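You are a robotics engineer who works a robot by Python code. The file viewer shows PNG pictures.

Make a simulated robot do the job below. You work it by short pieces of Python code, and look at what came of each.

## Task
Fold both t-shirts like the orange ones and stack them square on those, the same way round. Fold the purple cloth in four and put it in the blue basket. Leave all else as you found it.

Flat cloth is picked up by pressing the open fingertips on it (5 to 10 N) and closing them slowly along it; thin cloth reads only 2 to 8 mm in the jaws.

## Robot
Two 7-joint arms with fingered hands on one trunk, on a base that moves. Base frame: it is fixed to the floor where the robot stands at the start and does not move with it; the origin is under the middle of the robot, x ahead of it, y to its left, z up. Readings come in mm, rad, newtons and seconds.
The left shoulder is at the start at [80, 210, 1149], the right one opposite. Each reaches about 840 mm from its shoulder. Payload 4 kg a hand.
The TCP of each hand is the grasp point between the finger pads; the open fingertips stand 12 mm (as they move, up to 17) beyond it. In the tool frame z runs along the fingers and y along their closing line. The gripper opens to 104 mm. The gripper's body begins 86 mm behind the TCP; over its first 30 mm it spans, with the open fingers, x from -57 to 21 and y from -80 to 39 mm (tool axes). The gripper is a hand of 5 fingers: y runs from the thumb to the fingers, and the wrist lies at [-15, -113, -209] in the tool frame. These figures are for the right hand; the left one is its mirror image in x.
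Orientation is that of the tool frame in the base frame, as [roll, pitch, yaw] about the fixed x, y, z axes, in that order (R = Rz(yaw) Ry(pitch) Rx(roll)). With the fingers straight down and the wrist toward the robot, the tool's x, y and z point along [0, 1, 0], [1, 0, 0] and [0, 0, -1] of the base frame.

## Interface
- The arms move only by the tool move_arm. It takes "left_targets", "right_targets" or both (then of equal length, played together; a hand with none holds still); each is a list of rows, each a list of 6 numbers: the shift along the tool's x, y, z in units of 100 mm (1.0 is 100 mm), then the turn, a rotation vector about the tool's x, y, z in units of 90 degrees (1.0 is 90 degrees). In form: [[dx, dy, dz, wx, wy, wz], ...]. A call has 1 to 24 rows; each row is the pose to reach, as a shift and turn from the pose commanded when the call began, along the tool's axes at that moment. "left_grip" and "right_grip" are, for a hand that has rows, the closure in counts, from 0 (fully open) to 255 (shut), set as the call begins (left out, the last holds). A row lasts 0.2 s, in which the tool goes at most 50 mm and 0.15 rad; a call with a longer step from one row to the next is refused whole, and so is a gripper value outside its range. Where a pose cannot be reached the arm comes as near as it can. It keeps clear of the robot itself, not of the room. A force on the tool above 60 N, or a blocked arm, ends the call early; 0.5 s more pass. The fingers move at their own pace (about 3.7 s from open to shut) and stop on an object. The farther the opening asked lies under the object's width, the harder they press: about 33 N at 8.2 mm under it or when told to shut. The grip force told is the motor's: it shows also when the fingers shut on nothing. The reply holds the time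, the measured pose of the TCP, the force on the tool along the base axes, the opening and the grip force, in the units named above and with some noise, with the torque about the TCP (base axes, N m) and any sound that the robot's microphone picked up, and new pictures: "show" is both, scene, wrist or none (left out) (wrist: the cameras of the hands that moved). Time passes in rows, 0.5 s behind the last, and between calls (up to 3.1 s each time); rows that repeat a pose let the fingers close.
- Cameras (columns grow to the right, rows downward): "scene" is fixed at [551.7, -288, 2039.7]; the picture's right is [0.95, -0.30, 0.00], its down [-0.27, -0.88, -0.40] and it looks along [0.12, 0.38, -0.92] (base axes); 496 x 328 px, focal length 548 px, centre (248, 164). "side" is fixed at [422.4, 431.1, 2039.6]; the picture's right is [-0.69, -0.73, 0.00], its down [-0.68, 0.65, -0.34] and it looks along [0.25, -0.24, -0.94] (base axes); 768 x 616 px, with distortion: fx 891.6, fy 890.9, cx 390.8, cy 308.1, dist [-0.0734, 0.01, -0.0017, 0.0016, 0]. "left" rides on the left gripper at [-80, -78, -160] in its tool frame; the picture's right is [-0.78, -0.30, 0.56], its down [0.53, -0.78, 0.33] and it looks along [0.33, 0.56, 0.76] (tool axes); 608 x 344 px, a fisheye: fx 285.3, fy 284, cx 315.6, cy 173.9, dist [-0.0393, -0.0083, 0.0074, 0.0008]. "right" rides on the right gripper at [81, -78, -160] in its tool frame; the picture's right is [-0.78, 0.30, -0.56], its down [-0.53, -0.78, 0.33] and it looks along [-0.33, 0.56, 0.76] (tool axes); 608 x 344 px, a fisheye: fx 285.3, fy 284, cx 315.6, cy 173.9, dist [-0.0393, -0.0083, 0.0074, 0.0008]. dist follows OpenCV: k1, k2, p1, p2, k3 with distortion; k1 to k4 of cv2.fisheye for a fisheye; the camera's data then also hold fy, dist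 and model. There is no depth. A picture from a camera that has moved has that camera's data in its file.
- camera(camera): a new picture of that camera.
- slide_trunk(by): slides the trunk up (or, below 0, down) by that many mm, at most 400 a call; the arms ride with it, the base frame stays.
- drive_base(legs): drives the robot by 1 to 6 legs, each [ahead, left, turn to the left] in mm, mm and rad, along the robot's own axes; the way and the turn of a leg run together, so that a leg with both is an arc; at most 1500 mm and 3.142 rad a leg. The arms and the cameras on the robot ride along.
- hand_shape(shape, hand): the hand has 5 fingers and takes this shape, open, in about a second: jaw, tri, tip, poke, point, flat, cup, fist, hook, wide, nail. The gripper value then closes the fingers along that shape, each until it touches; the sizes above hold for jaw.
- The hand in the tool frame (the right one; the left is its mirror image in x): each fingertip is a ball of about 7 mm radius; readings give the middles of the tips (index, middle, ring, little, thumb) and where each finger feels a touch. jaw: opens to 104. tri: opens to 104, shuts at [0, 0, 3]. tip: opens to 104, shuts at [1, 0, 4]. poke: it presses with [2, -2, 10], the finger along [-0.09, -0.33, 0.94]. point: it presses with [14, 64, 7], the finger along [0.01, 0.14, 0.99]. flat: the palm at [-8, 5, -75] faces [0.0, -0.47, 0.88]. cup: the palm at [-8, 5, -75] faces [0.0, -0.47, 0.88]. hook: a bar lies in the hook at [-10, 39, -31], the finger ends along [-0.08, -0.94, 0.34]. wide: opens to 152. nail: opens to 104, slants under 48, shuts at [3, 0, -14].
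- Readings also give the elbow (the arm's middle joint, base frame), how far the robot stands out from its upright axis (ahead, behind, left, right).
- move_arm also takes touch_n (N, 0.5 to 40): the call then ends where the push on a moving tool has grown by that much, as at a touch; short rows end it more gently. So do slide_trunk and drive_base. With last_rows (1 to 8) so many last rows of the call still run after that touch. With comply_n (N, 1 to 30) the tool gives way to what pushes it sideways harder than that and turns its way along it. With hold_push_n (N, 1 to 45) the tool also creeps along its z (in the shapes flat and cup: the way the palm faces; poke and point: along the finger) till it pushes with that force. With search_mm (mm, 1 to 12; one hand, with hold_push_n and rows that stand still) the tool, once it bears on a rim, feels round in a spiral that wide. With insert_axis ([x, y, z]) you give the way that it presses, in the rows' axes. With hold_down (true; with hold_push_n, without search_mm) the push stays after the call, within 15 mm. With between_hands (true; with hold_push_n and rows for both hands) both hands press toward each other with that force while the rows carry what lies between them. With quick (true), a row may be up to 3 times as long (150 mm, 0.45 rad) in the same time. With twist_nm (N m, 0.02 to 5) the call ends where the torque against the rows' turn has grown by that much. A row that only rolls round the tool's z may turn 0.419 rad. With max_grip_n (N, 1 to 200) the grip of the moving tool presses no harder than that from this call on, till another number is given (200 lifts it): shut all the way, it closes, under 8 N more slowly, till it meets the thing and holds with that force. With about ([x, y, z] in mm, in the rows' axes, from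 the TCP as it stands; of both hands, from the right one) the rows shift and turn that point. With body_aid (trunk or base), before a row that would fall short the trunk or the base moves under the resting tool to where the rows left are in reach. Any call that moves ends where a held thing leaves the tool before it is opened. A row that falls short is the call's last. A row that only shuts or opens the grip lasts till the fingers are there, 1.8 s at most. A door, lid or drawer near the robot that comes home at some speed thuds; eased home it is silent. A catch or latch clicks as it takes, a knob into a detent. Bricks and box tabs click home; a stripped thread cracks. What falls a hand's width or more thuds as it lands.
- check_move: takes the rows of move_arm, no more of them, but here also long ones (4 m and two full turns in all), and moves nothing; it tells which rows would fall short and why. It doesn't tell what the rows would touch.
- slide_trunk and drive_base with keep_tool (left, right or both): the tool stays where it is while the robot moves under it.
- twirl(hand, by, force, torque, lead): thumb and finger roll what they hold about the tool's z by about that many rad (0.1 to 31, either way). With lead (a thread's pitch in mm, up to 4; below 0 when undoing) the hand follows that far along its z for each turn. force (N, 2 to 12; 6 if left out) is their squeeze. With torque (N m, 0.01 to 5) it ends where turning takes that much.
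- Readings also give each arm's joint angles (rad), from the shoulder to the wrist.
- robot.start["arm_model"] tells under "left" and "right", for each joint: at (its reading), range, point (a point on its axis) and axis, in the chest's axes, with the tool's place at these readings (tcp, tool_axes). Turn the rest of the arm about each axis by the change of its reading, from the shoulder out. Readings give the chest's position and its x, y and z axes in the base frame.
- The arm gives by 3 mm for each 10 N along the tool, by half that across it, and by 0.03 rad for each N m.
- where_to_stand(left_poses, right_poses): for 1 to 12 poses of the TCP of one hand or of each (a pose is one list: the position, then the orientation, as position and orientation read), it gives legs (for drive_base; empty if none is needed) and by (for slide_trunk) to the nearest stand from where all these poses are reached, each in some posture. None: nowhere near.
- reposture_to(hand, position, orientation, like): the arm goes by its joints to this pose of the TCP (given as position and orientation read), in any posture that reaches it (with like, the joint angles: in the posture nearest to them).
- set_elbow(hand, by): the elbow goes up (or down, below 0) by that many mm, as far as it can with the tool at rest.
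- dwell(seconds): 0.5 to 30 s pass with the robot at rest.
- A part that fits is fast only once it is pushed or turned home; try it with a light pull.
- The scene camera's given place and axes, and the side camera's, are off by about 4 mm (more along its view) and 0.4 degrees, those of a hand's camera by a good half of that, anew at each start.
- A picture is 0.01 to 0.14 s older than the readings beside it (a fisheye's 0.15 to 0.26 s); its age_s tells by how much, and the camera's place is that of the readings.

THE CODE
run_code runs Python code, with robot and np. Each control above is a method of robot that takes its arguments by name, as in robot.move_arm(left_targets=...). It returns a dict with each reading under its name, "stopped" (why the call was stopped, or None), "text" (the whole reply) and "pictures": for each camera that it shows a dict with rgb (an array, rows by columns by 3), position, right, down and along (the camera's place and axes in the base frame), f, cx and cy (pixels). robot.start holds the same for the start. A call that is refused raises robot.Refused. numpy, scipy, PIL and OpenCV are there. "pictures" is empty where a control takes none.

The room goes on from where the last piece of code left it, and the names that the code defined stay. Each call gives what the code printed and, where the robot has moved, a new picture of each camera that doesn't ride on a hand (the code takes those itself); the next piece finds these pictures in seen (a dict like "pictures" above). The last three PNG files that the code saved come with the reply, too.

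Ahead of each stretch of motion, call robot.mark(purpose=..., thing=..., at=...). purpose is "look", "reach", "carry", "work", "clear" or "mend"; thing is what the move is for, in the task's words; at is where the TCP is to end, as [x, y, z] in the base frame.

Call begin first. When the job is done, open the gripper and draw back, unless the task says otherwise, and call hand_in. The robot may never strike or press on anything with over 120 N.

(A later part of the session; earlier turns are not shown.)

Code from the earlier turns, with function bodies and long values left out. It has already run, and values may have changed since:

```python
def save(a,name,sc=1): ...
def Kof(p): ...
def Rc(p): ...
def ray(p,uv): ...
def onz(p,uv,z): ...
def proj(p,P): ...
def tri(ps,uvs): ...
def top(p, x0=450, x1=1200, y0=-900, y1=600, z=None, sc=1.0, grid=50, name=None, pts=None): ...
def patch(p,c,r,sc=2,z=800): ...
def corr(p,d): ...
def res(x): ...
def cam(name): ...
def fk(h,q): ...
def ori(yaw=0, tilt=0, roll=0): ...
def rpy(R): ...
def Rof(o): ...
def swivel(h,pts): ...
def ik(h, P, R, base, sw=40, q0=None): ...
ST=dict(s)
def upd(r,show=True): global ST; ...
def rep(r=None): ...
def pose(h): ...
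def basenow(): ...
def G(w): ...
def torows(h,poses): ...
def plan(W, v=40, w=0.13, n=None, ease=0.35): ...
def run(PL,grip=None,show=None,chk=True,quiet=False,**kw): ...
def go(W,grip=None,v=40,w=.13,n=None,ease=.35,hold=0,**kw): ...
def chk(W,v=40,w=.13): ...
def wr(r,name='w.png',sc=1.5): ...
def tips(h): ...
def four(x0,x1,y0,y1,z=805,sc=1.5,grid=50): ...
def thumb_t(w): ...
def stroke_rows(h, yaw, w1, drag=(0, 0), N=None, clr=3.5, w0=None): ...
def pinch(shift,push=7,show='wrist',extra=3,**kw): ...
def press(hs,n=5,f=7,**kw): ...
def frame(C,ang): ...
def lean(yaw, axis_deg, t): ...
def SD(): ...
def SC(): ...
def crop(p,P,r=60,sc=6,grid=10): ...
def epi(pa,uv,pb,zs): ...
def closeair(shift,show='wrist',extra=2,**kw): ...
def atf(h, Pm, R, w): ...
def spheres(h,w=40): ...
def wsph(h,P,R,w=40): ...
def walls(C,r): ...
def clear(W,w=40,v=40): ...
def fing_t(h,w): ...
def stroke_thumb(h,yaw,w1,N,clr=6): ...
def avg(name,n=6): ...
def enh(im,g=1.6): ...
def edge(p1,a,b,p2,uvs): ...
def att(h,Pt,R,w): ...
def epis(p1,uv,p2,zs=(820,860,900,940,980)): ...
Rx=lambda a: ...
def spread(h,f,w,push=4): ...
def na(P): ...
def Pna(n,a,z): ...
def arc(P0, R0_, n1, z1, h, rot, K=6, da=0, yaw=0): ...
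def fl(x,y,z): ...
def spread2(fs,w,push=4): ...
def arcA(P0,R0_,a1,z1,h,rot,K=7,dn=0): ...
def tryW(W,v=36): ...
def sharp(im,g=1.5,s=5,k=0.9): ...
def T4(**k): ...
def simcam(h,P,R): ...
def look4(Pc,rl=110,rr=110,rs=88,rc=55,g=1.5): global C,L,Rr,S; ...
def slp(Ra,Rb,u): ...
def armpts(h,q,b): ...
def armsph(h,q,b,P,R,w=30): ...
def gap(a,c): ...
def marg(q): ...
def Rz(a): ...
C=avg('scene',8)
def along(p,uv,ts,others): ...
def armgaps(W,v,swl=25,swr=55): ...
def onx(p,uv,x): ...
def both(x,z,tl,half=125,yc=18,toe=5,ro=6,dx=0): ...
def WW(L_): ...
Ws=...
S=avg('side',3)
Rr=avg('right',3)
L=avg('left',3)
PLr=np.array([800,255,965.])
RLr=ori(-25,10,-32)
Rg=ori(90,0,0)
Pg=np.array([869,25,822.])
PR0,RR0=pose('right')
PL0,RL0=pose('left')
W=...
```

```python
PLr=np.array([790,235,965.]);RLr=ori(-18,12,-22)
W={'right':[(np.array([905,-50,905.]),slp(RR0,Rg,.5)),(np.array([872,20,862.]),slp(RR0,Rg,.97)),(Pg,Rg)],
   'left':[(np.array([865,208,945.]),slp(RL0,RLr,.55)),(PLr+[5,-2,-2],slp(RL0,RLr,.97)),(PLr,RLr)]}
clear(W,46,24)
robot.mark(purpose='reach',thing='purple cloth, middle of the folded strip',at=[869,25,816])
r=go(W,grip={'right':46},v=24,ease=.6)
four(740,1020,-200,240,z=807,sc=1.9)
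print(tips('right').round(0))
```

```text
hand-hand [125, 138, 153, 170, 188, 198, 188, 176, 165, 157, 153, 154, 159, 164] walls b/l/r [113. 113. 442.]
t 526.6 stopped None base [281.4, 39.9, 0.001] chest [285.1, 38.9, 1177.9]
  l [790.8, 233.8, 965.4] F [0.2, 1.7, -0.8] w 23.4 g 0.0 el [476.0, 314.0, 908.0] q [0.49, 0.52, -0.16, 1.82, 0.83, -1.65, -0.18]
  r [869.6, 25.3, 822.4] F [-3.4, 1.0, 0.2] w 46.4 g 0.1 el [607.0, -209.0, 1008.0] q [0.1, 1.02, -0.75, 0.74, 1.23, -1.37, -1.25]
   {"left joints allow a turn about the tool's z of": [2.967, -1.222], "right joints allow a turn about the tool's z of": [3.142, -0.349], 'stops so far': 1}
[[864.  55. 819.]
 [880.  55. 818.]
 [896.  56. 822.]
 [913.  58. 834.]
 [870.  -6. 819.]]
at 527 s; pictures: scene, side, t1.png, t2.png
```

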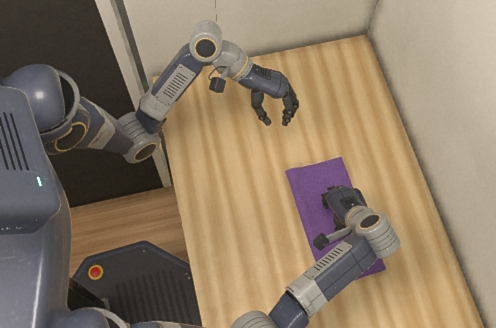

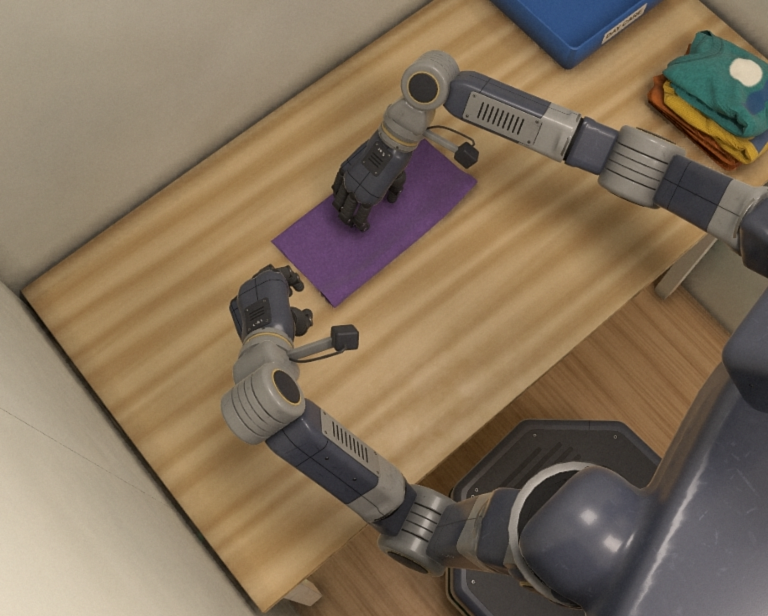

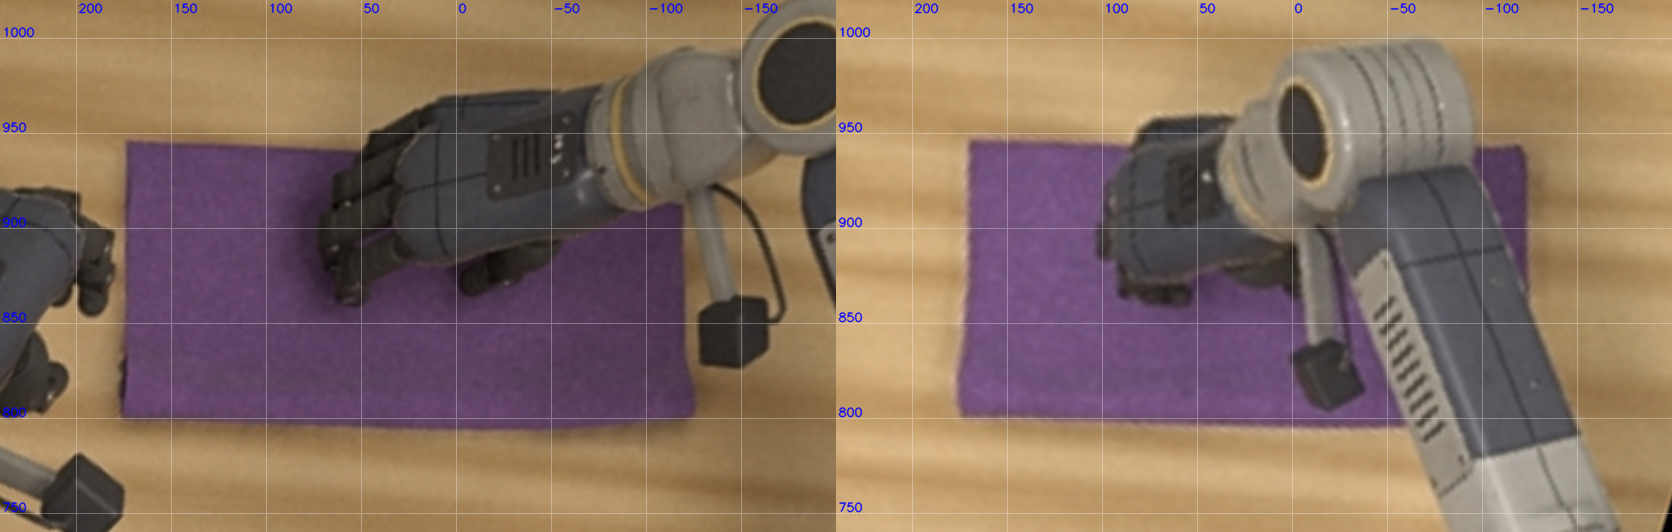

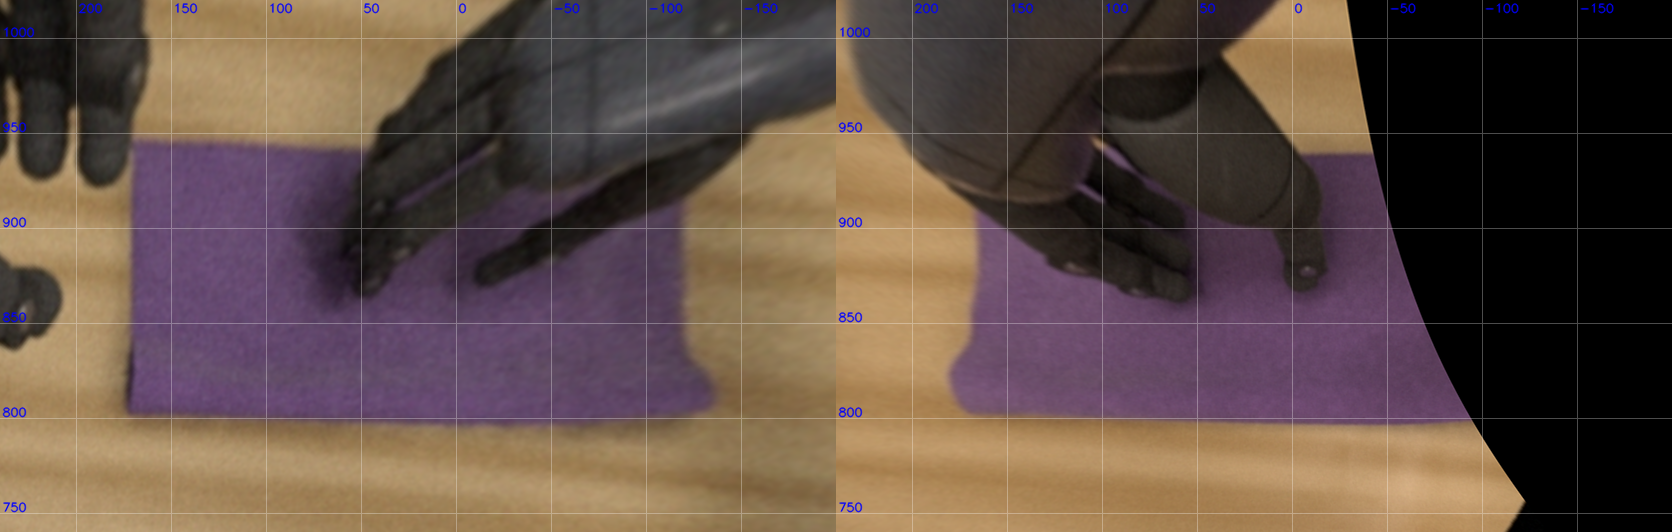

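```python
robot.mark(purpose='work',thing='purple cloth, pinch the middle line',at=[869,25,815])
r=press(['right'],5,7)
r=pinch({'right':0},7,show=None,max_grip_n=20)
print(ST['right_fingertips'])
four(740,1020,-200,240,z=807,sc=1.9)
```

```text
t 528.0 stopped None base [281.4, 39.9, 0.001] chest [284.3, 38.9, 1178.0]
  l [790.1, 234.2, 965.7] F [0.3, 1.4, -0.7] w 23.4 g 0.1 el [476.0, 314.0, 908.0] q [0.49, 0.52, -0.16, 1.82, 0.83, -1.65, -0.18]
  r [869.9, 25.7, 812.9] F [-1.7, -0.9, 7.8] w 46.4 g 0.0 el [606.0, -207.0, 1006.0] q [0.09, 1.01, -0.74, 0.71, 1.22, -1.35, -1.27]
   {"right joints allow a turn about the tool's z of": [3.142, -0.349], 'stops so far': 1}
t 532.6 stopped None base [281.4, 39.9, 0.001] chest [284.1, 39.2, 1178.0]
  l [790.1, 234.5, 965.7] F [-0.9, 1.5, 0.1] w 23.4 g 0.1 el [476.0, 314.0, 908.0] q [0.49, 0.52, -0.16, 1.82, 0.83, -1.65, -0.18]
  r [871.0, 26.4, 814.1] F [0.0, 0.4, 7.2] w 0.0 g 19.8 el [606.0, -207.0, 1007.0] q [0.09, 1.01, -0.74, 0.71, 1.23, -1.35, -1.28]
   {"right joints allow a turn about the tool's z of": [2.967, -0.349], 'stops so far': 1}
[[6.3, 0.6, 3.7], [-13.4, 2.3, 4.7], [-28.5, -0.2, -0.6], [-43.3, 2.2, -12.3], [-1.2, -14.2, 2.8]]
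at 533 s; pictures: scene, side, t1.png, t2.png
```

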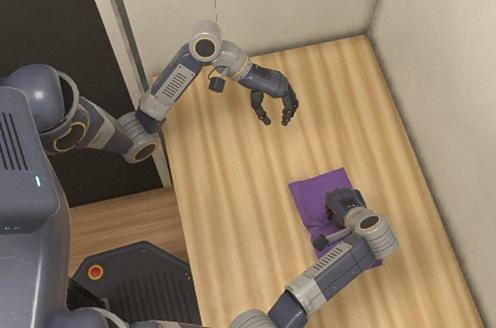

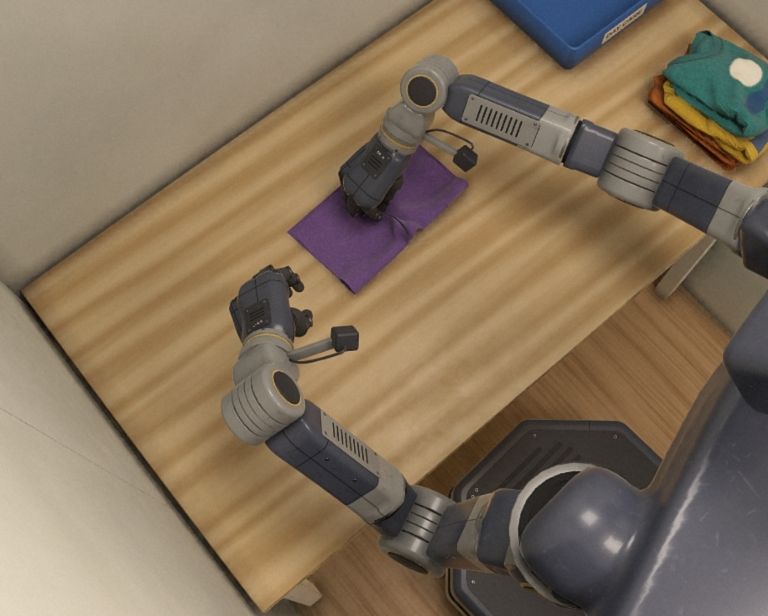

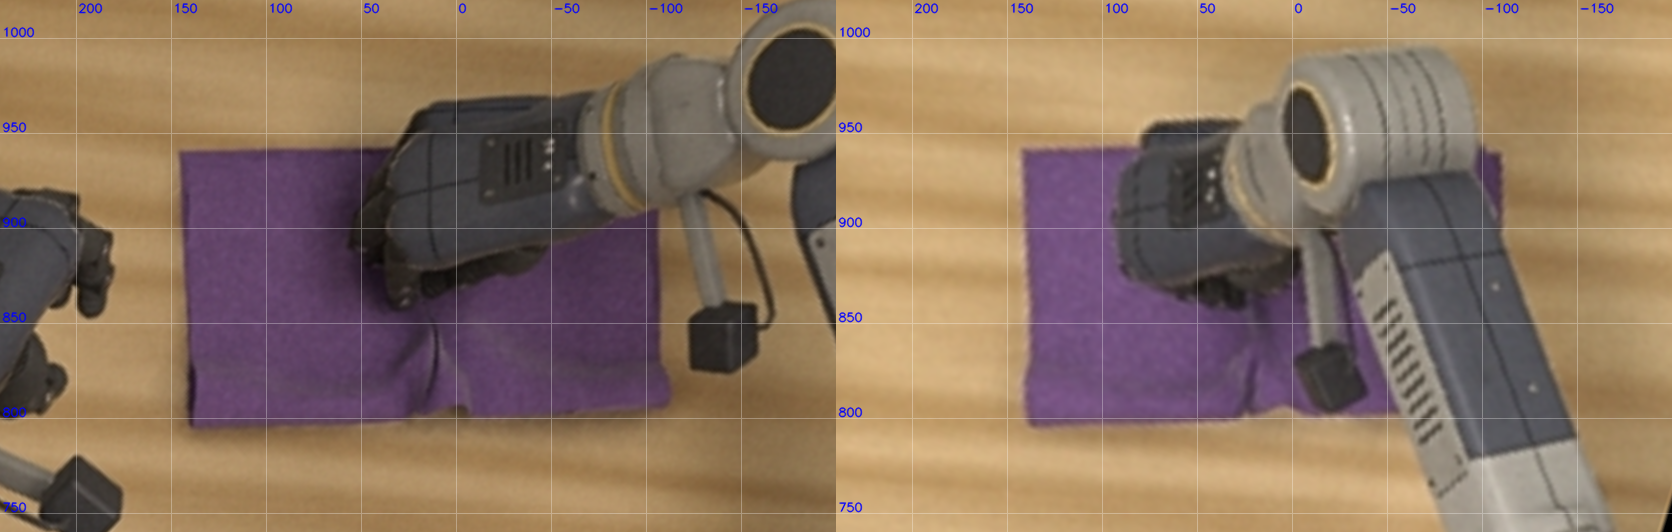

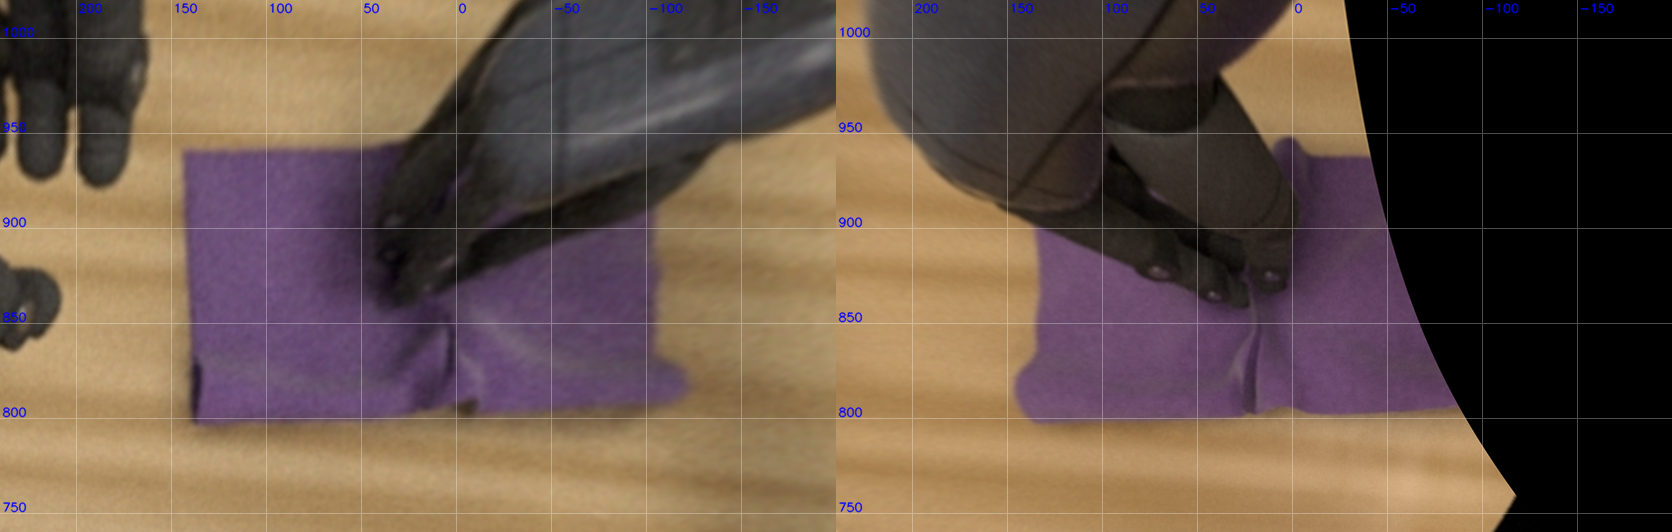

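```python
robot.mark(purpose='work',thing='purple cloth, second fold',at=[865,18,975])
P,R=pose('right')
r=go({'right':[(P+[0,-1,25],R),(np.array([865,18,975.]),ori(88,0,0))]},v=16,ease=.8)
print(ST['right_fingertips'])
look4([865,15,900],70,120,80,50,1.6)
```

```text
t 535.9 stopped None base [281.4, 39.9, 0.001] chest [285.2, 38.9, 1178.1]
  l [790.5, 234.2, 965.6] F [-1.0, 1.2, 0.6] w 23.4 g 0.1 el [476.0, 314.0, 908.0] q [0.49, 0.52, -0.16, 1.82, 0.83, -1.66, -0.18]
  r [863.9, 17.1, 970.7] F [-0.9, -0.5, -0.1] w 0.0 g 19.4 el [631.0, -225.0, 1056.0] q [0.15, 1.2, -0.7, 0.95, 1.26, -1.61, -0.96]
   {"right joints allow a turn about the tool's z of": [2.269, -0.698], 'stops so far': 1}
[[5.8, 1.3, 4.5], [-13.2, 1.9, 3.5], [-28.5, -0.2, -0.6], [-43.3, 2.2, -12.3], [-1.4, -13.9, 2.6]]
at 537 s; pictures: scene, side, t1.png, t2.png
```

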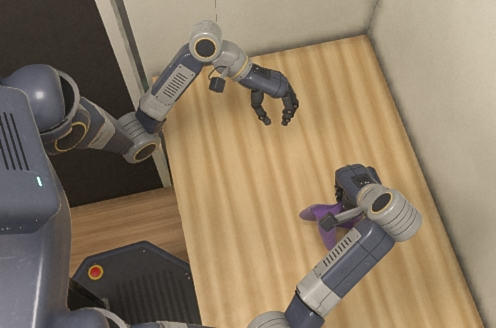

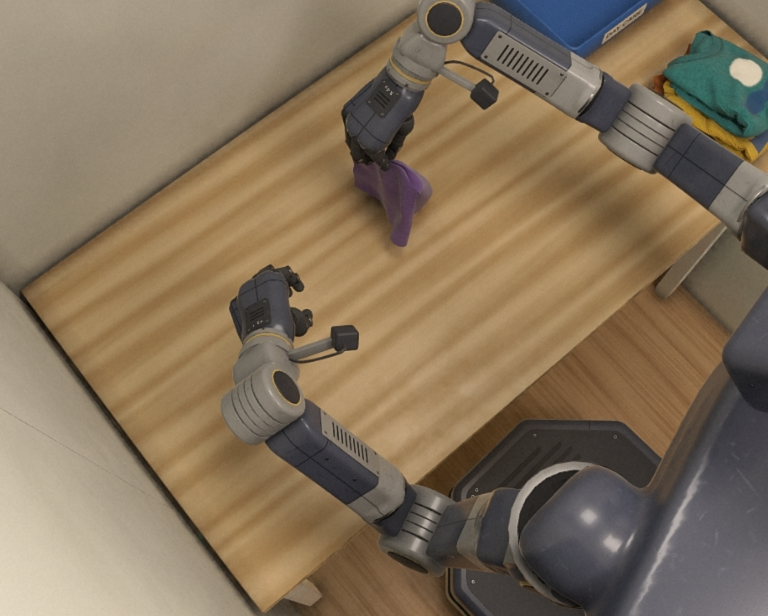

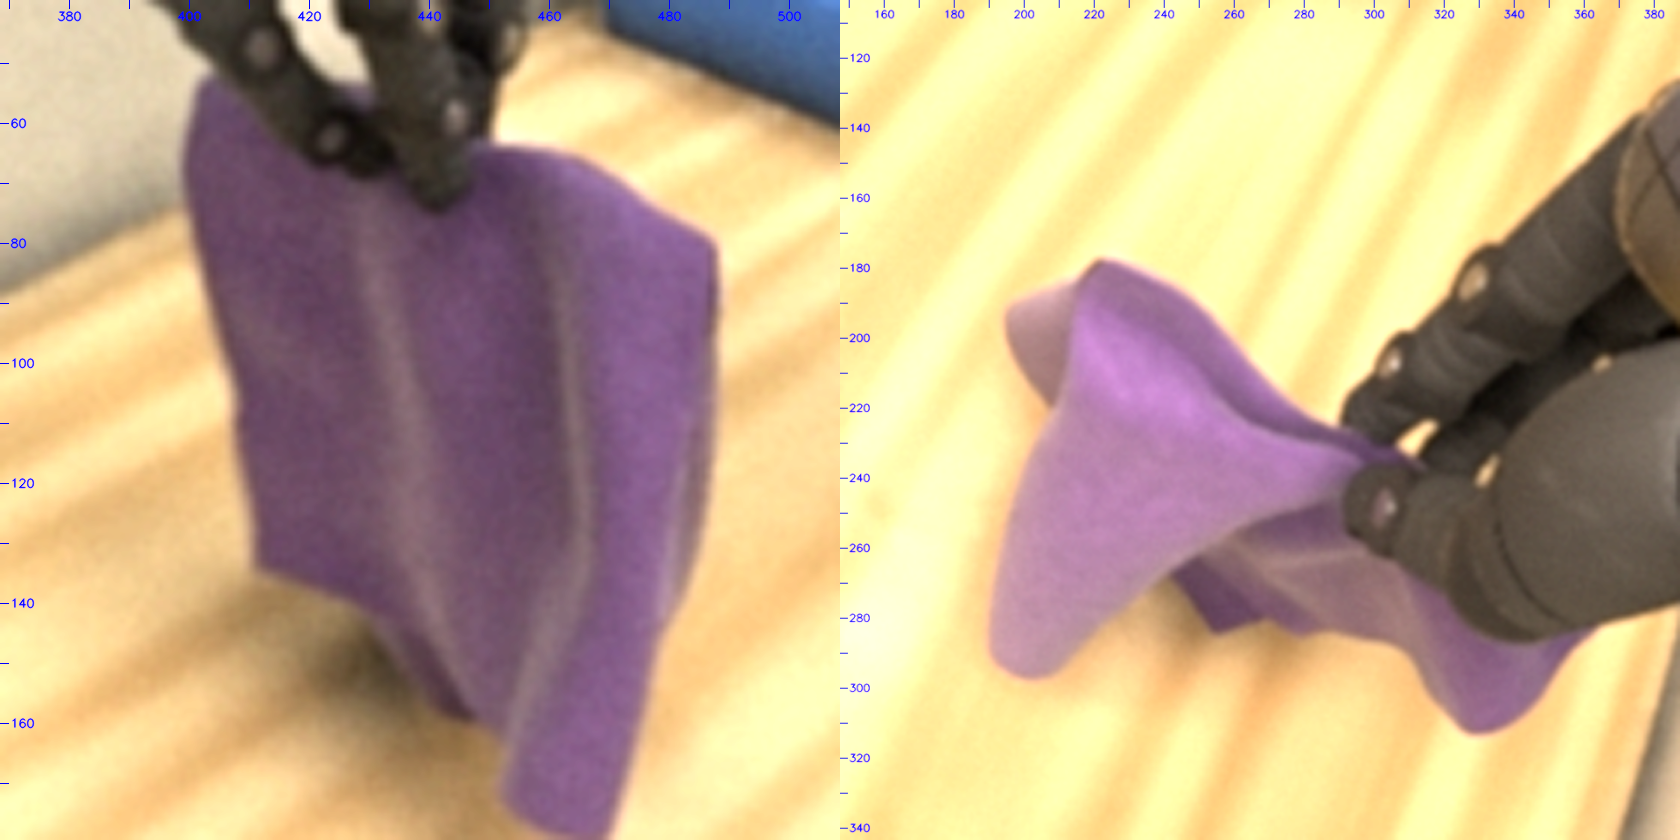

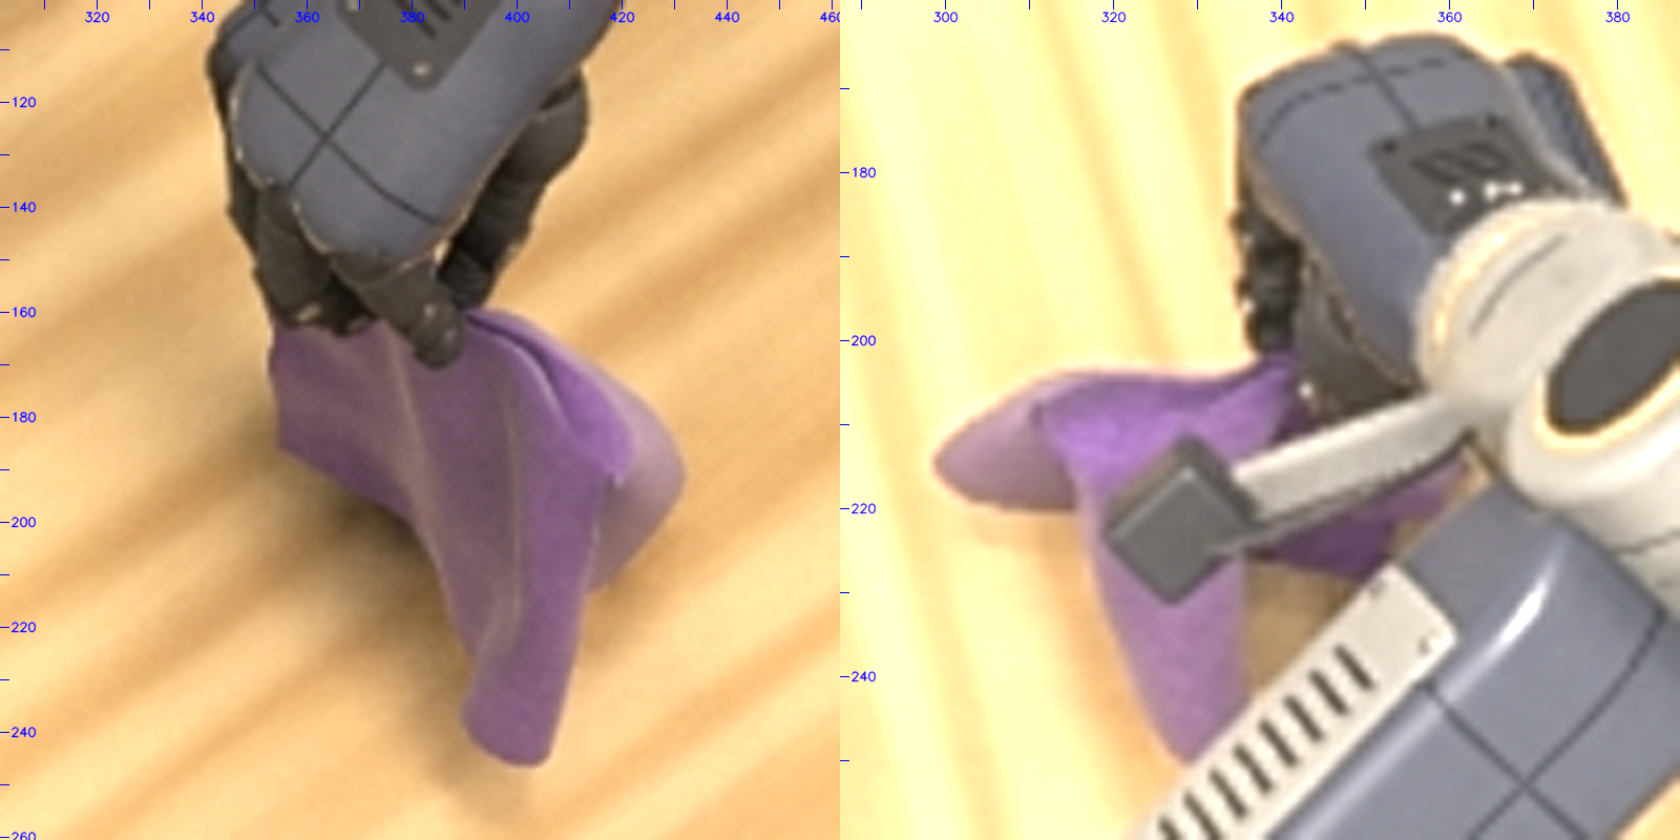

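```python
look4([865,10,870],50,80,60,40,2.0)
T4(L=(411,134),S=(355,186))
T4(L=(463,179),S=(402,246),C=(299,214),R=(196,195))
T4(L=(488,80),S=(419,192),R=(222,178),C=(311,208))
T4(R=(200,297),C=(329,250),S=(431,195))
T4(L=(446,159),R=(256,284))
along(Rr,(256,284),range(270,360,15),[L,S,C]);print()
along(Rr,(330,312),range(220,360,20),[L,S,C])
```

```text
{'L': (411, 134), 'S': (355, 186)} [910.  29. 843.] [0.4 0.4] dist to grip 267.0
{'L': (463, 179), 'S': (402, 246), 'C': (299, 214), 'R': (196, 195)} [793.  46. 842.] [5.9 1.6 3.7 4.6] dist to grip 225.0
{'L': (488, 80), 'S': (419, 192), 'R': (222, 178), 'C': (311, 208)} [794.  16. 973.] [2.2 2.1 2.  1.6] dist to grip 218.0
{'R': (200, 297), 'C': (329, 250), 'S': (431, 195)} [833. -50. 824.] [8.7 4.4 5.6] dist to grip 321.0
{'L': (446, 159), 'R': (256, 284)} [891. -13. 785.] [18.3 18.3] dist to grip 322.0
270 [875. -22. 880.] [[450.0, 107.0], [396.0, 168.0], [347.0, 227.0]] 99
285 [880. -20. 866.] [[446.0, 114.0], [393.0, 171.0], [348.0, 227.0]] 112
300 [885. -18. 853.] [[443.0, 121.0], [389.0, 174.0], [349.0, 228.0]] 125
315 [890. -16. 839.] [[439.0, 127.0], [386.0, 177.0], [350.0, 228.0]] 139
330 [896. -14. 825.] [[436.0, 133.0], [383.0, 180.0], [350.0, 228.0]] 153
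345 [901. -12. 811.] [[433.0, 139.0], [380.0, 183.0], [351.0, 229.0]] 167

220 [910. -32. 955.] [[432.0, 52.0], [385.0, 122.0], [371.0, 217.0]] 69
240 [921. -30. 939.] [[426.0, 60.0], [378.0, 124.0], [374.0, 216.0]] 81
260 [933. -28. 923.] [[420.0, 68.0], [372.0, 126.0], [377.0, 216.0]] 95
280 [945. -25. 907.] [[414.0, 75.0], [365.0, 127.0], [380.0, 216.0]] 112
300 [957. -23. 891.] [[409.0, 82.0], [359.0, 129.0], [383.0, 216.0]] 129
320 [968. -21. 875.] [[403.0, 89.0], [353.0, 131.0], [386.0, 216.0]] 147
340 [980. -19. 859.] [[399.0, 95.0], [347.0, 132.0], [389.0, 216.0]] 166
at 537 s; pictures: t1.png, t2.png
```

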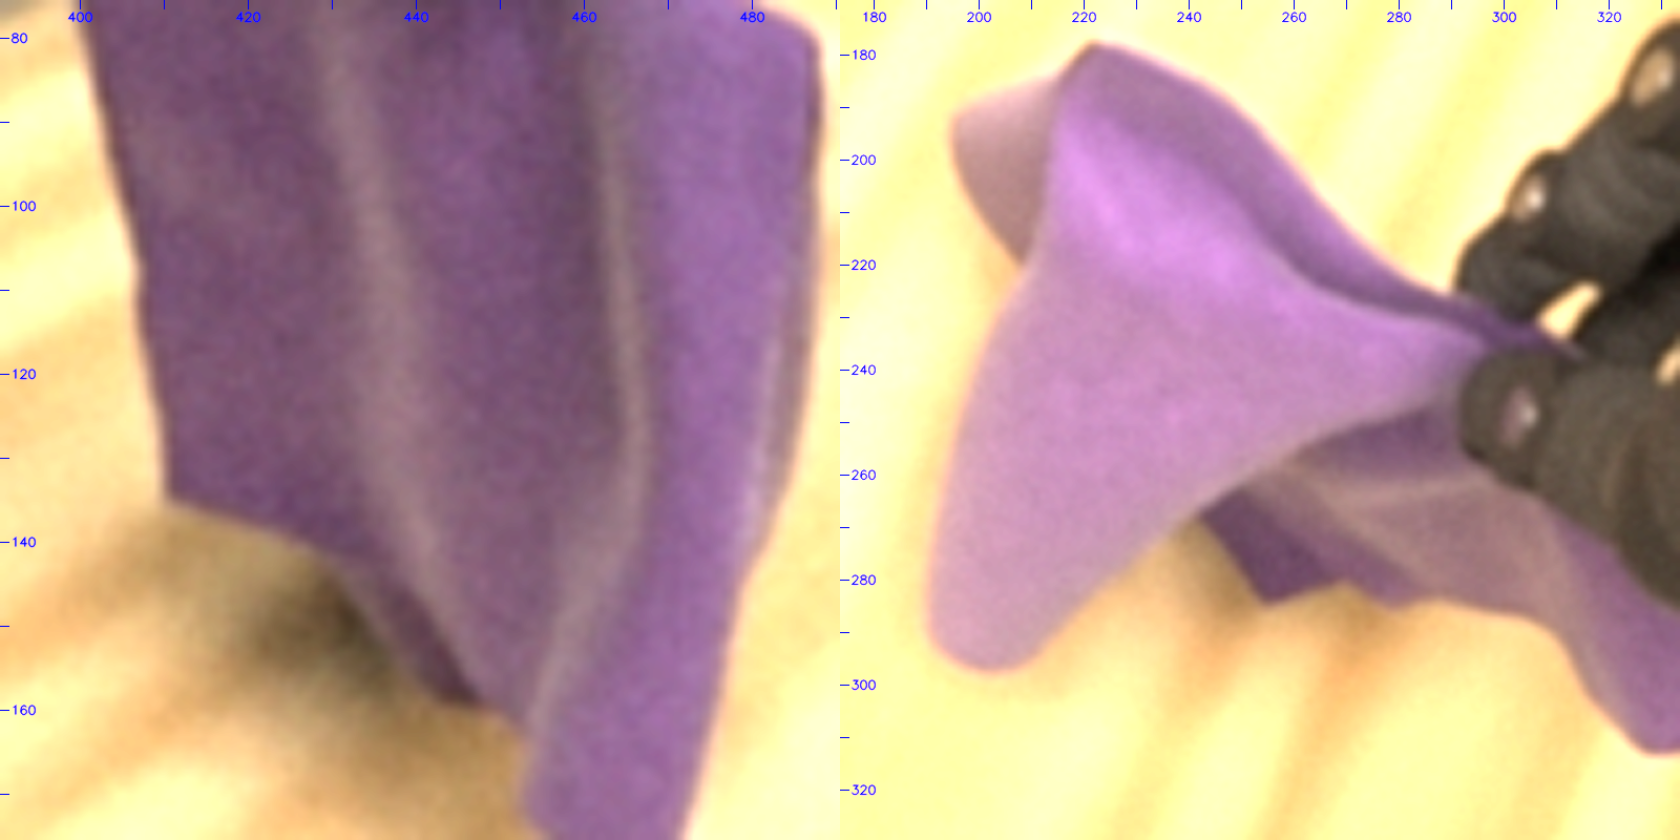

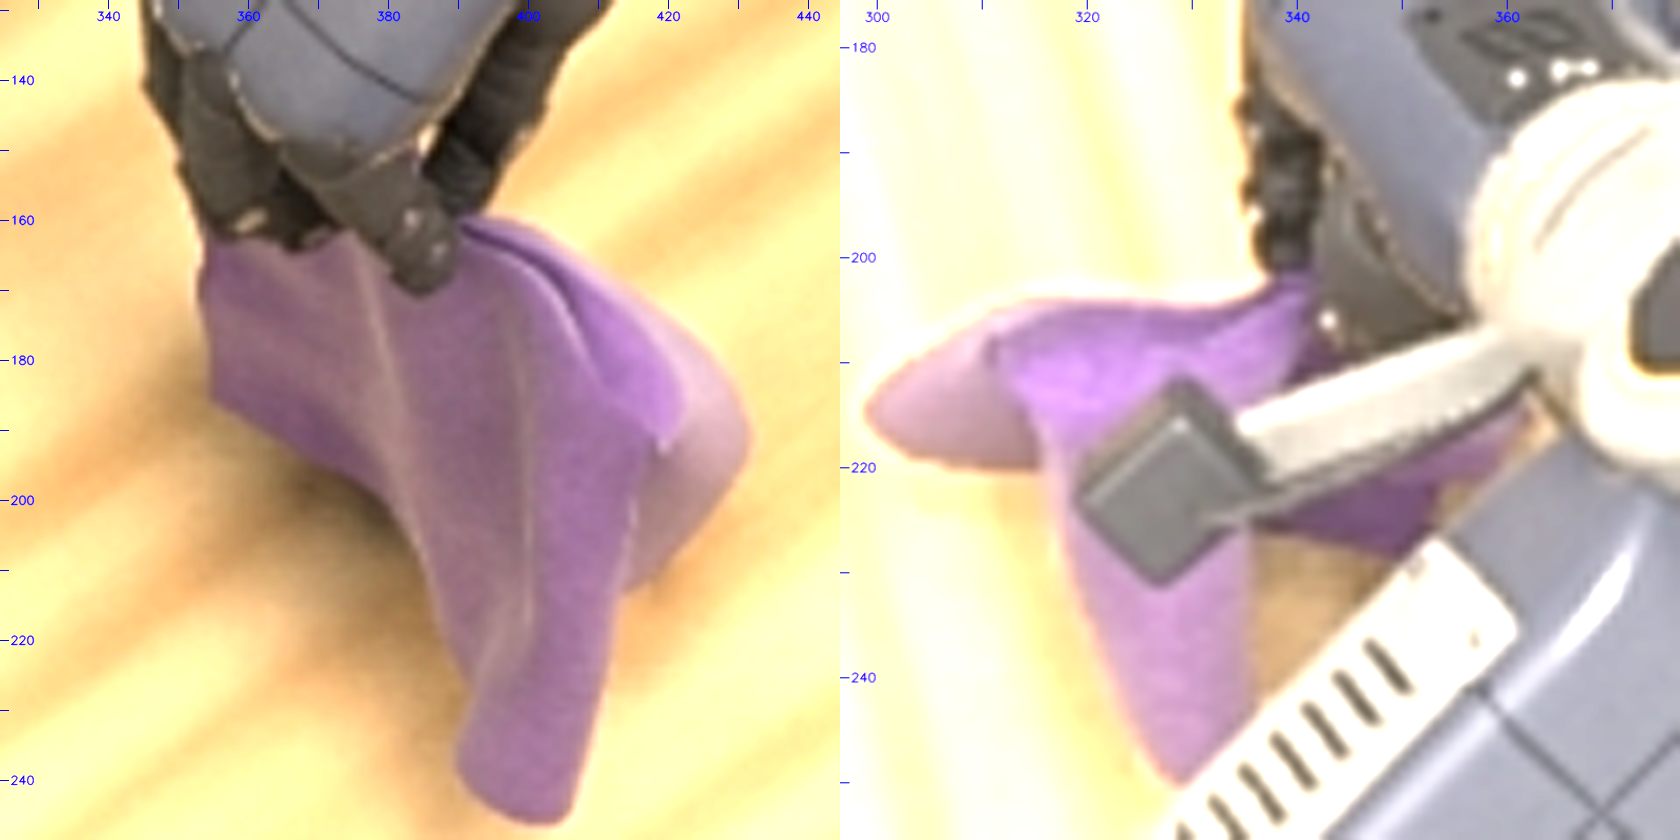

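```python
P,R=pose('right')
W={'right':[(np.array([805,-50,985.]),ori(45,-2,0)),(np.array([752,-110,982.]),ori(0,-10,0)),(np.array([772,-110,948.]),ori(0,-18,0)),(np.array([812,-110,915.]),ori(0,-27,0)),(np.array([862,-110,870.]),ori(0,-33,0)),(np.array([908,-110,830.]),ori(0,-36,0))]}
chk(W,18,.12);clear(W,10,18)
b=basenow();q=np.array(ST['right_joint angles'])
for p_,r_ in W['right']:
    q,e,el,_=ik('right',p_,r_,b,35,q);print(q.round(2),round(e,1),el.round(0))
```

```text
30 every row is in reach
right fingertips at the last pose, as now bent (base frame): [[906.0, -104.0, 826.0], [907.0, -123.0, 826.0], [908.0, -138.0, 829.0], [917.0, -153.0, 838.0], [896.0, -111.0, 835.0]]
hand-hand [173, 180, 188, 196, 205, 214, 224, 235, 247, 246, 246, 245, 243, 239, 238, 240, 245, 251, 246, 242, 239, 238, 238, 239, 241, 244, 247, 250, 254] walls b/l/r [123. 114. 458.]
[ 0.43  0.98 -0.76  1.62  0.9  -1.64 -0.1 ] 0.0 [ 572. -285.  999.]
[ 0.53  0.97 -0.88  1.88  0.63 -1.98  0.69] 0.0 [ 559. -306.  998.]
[ 0.44  0.93 -0.8   1.67  0.59 -1.97  0.58] 0.0 [ 563. -282.  987.]
[ 0.33  0.99 -0.75  1.32  0.61 -1.89  0.48] 0.0 [ 585. -263. 1002.]
[ 0.19  1.09 -0.7   0.86  0.6  -1.72  0.33] 0.0 [ 612. -232. 1026.]
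[-0.02  1.29 -0.63  0.21  0.6  -1.45  0.14] 0.0 [ 644. -178. 1081.]
at 537 s; pictures: scene, side
```

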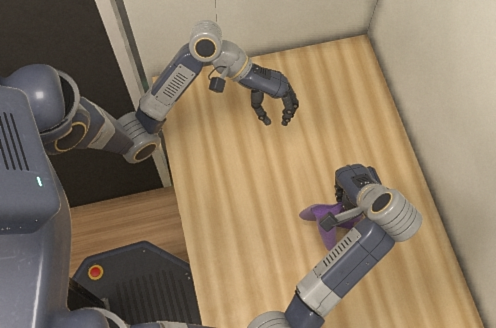

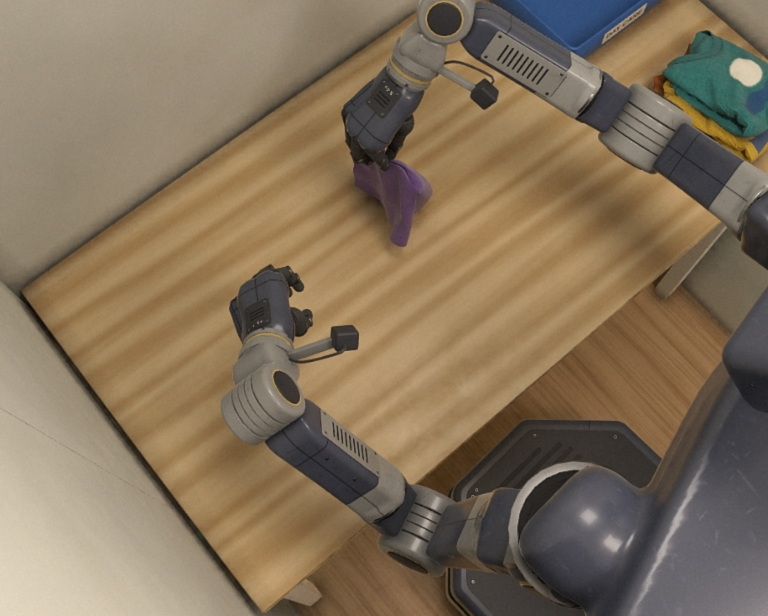

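```python
robot.mark(purpose='work',thing='purple cloth, lay the second fold flat',at=[895,-80,830])
r=go({'right':[(np.array([810,-35,982.]),ori(44,2,0)),(np.array([748,-80,980.]),ori(0,-2,0))]},v=18,w=.115,ease=.7)
print(ST['right_fingertips'])
look4([748,-80,900],60,120,80,50,1.7)
```

```text
t 540.1 stopped None base [281.4, 39.9, 0.001] chest [284.5, 38.7, 1177.5]
  l [790.5, 234.1, 965.7] F [-1.5, 1.1, 0.8] w 23.4 g 0.1 el [476.0, 314.0, 908.0] q [0.49, 0.52, -0.16, 1.82, 0.83, -1.66, -0.17]
  r [747.9, -80.3, 979.5] F [-0.8, 2.3, 0.8] w 0.0 g 20.0 el [550.0, -266.0, 963.0] q [0.4, 0.82, -0.82, 2.01, 0.36, -1.98, 0.66]
   {"right joints allow a turn about the tool's z of": [2.094, -3.84], 'stops so far': 1}
[[5.8, 1.3, 4.5], [-13.7, 2.2, 4.4], [-28.5, -0.2, -0.6], [-43.3, 2.2, -12.3], [-3.0, -13.2, 2.7]]
at 541 s; pictures: scene, side, t1.png, t2.png
```

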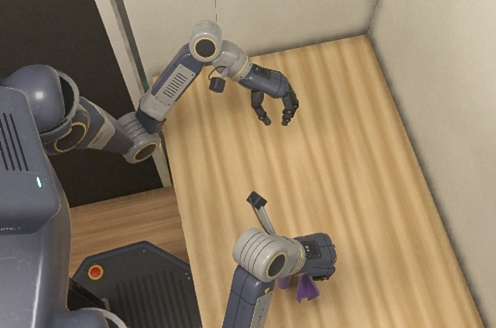

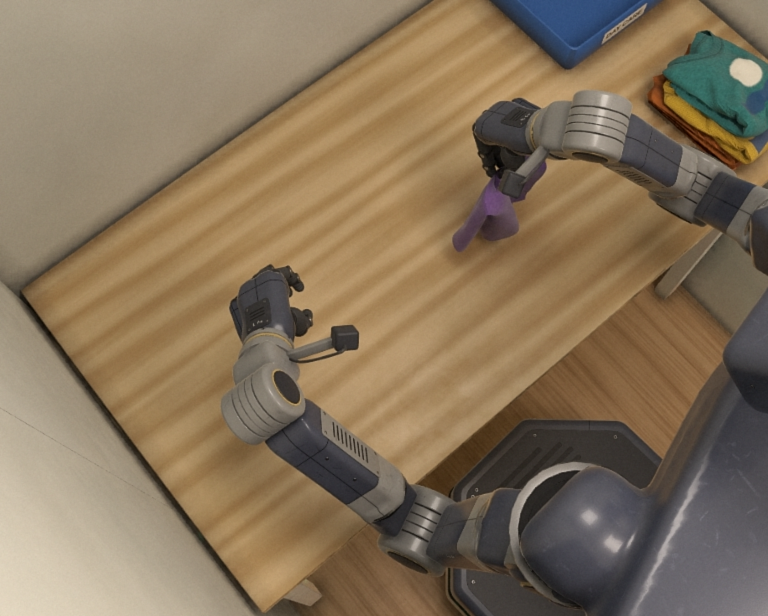

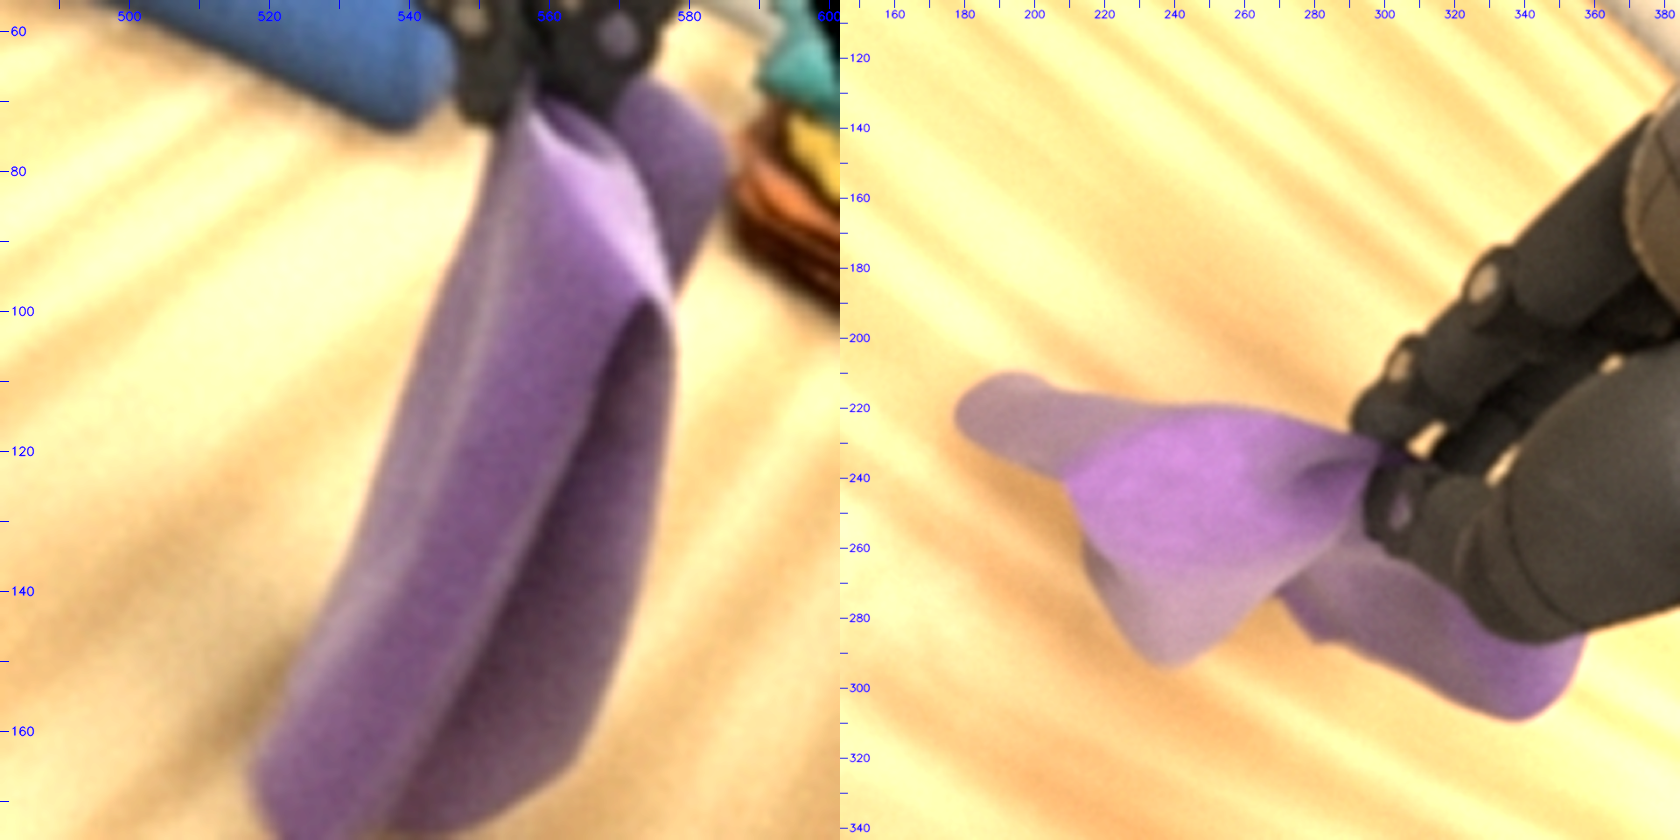

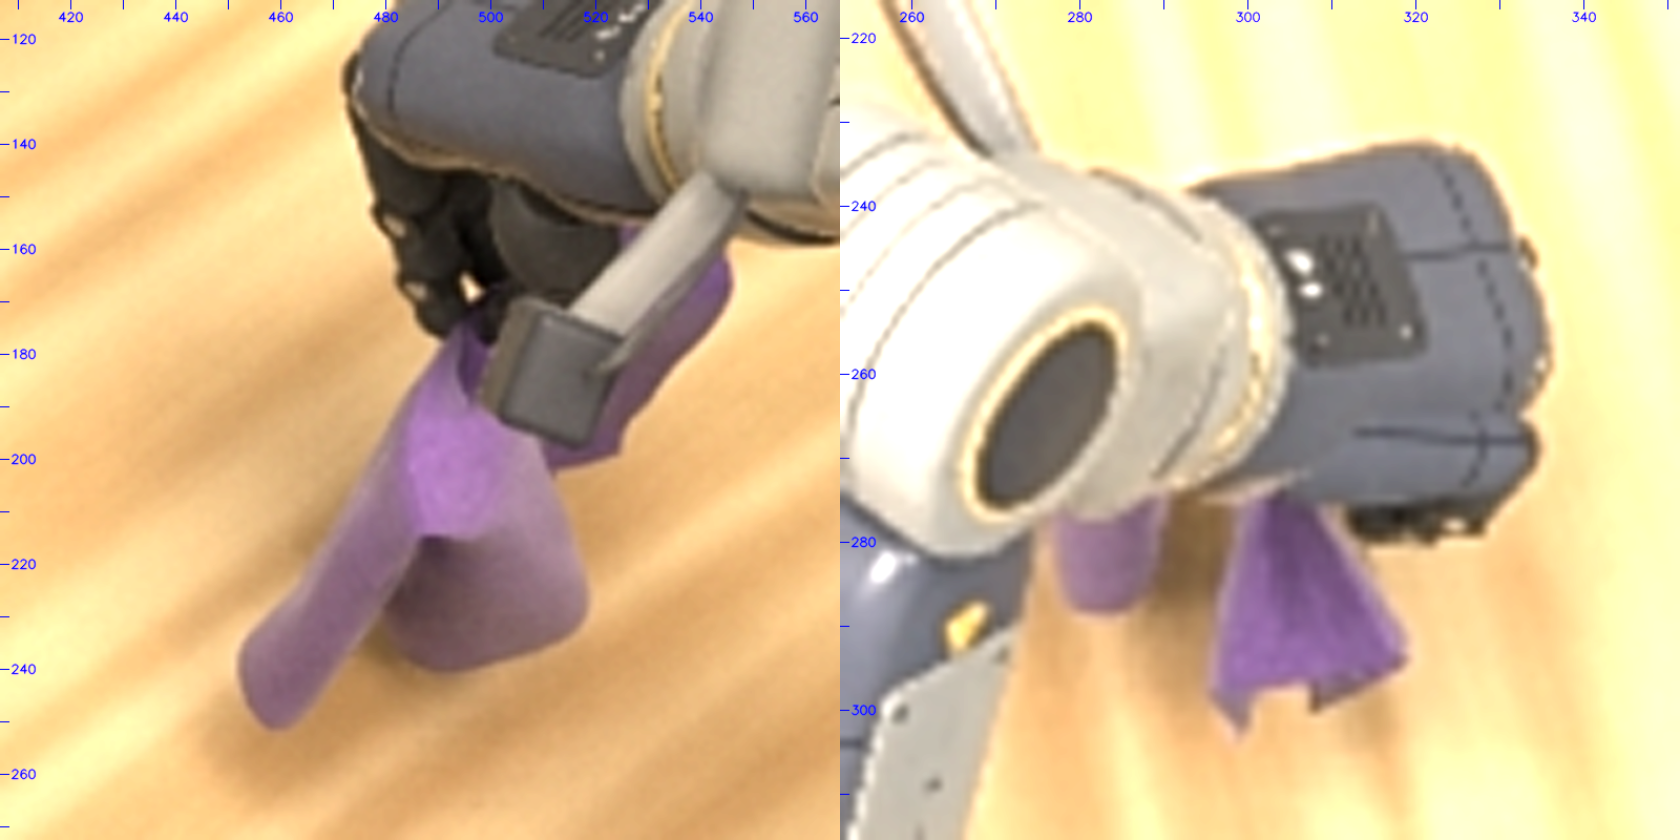

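```python
W={'right':[(np.array([762,-80,950.]),ori(0,-9,0)),(np.array([800,-80,918.]),ori(0,-19,0)),(np.array([850,-80,872.]),ori(0,-27,0)),(np.array([895,-80,832.]),ori(0,-30,0))]}
r=go(W,v=16,ease=.5)
print(ST['right_fingertips'])
four(700,980,-230,70,z=810,sc=2.6)
```

```text
t 544.7 stopped None base [281.4, 39.9, 0.001] chest [285.3, 38.9, 1177.5]
  l [790.5, 234.2, 965.5] F [-1.5, 1.1, 0.7] w 23.4 g 0.0 el [476.0, 314.0, 907.0] q [0.49, 0.52, -0.16, 1.82, 0.83, -1.66, -0.17]
  r [894.9, -78.9, 832.4] F [-3.3, 1.7, -0.9] w 0.0 g 19.8 el [622.0, -204.0, 1030.0] q [0.08, 1.11, -0.69, 0.68, 0.57, -1.54, 0.33]
   {"right joints allow a turn about the tool's z of": [0.873, -0.873], 'stops so far': 1}
[[5.6, 0.4, 2.8], [-13.7, 2.2, 4.4], [-28.5, -0.2, -0.6], [-43.3, 2.2, -12.3], [-3.0, -13.2, 2.7]]
at 545 s; pictures: scene, side, t1.png, t2.png
```

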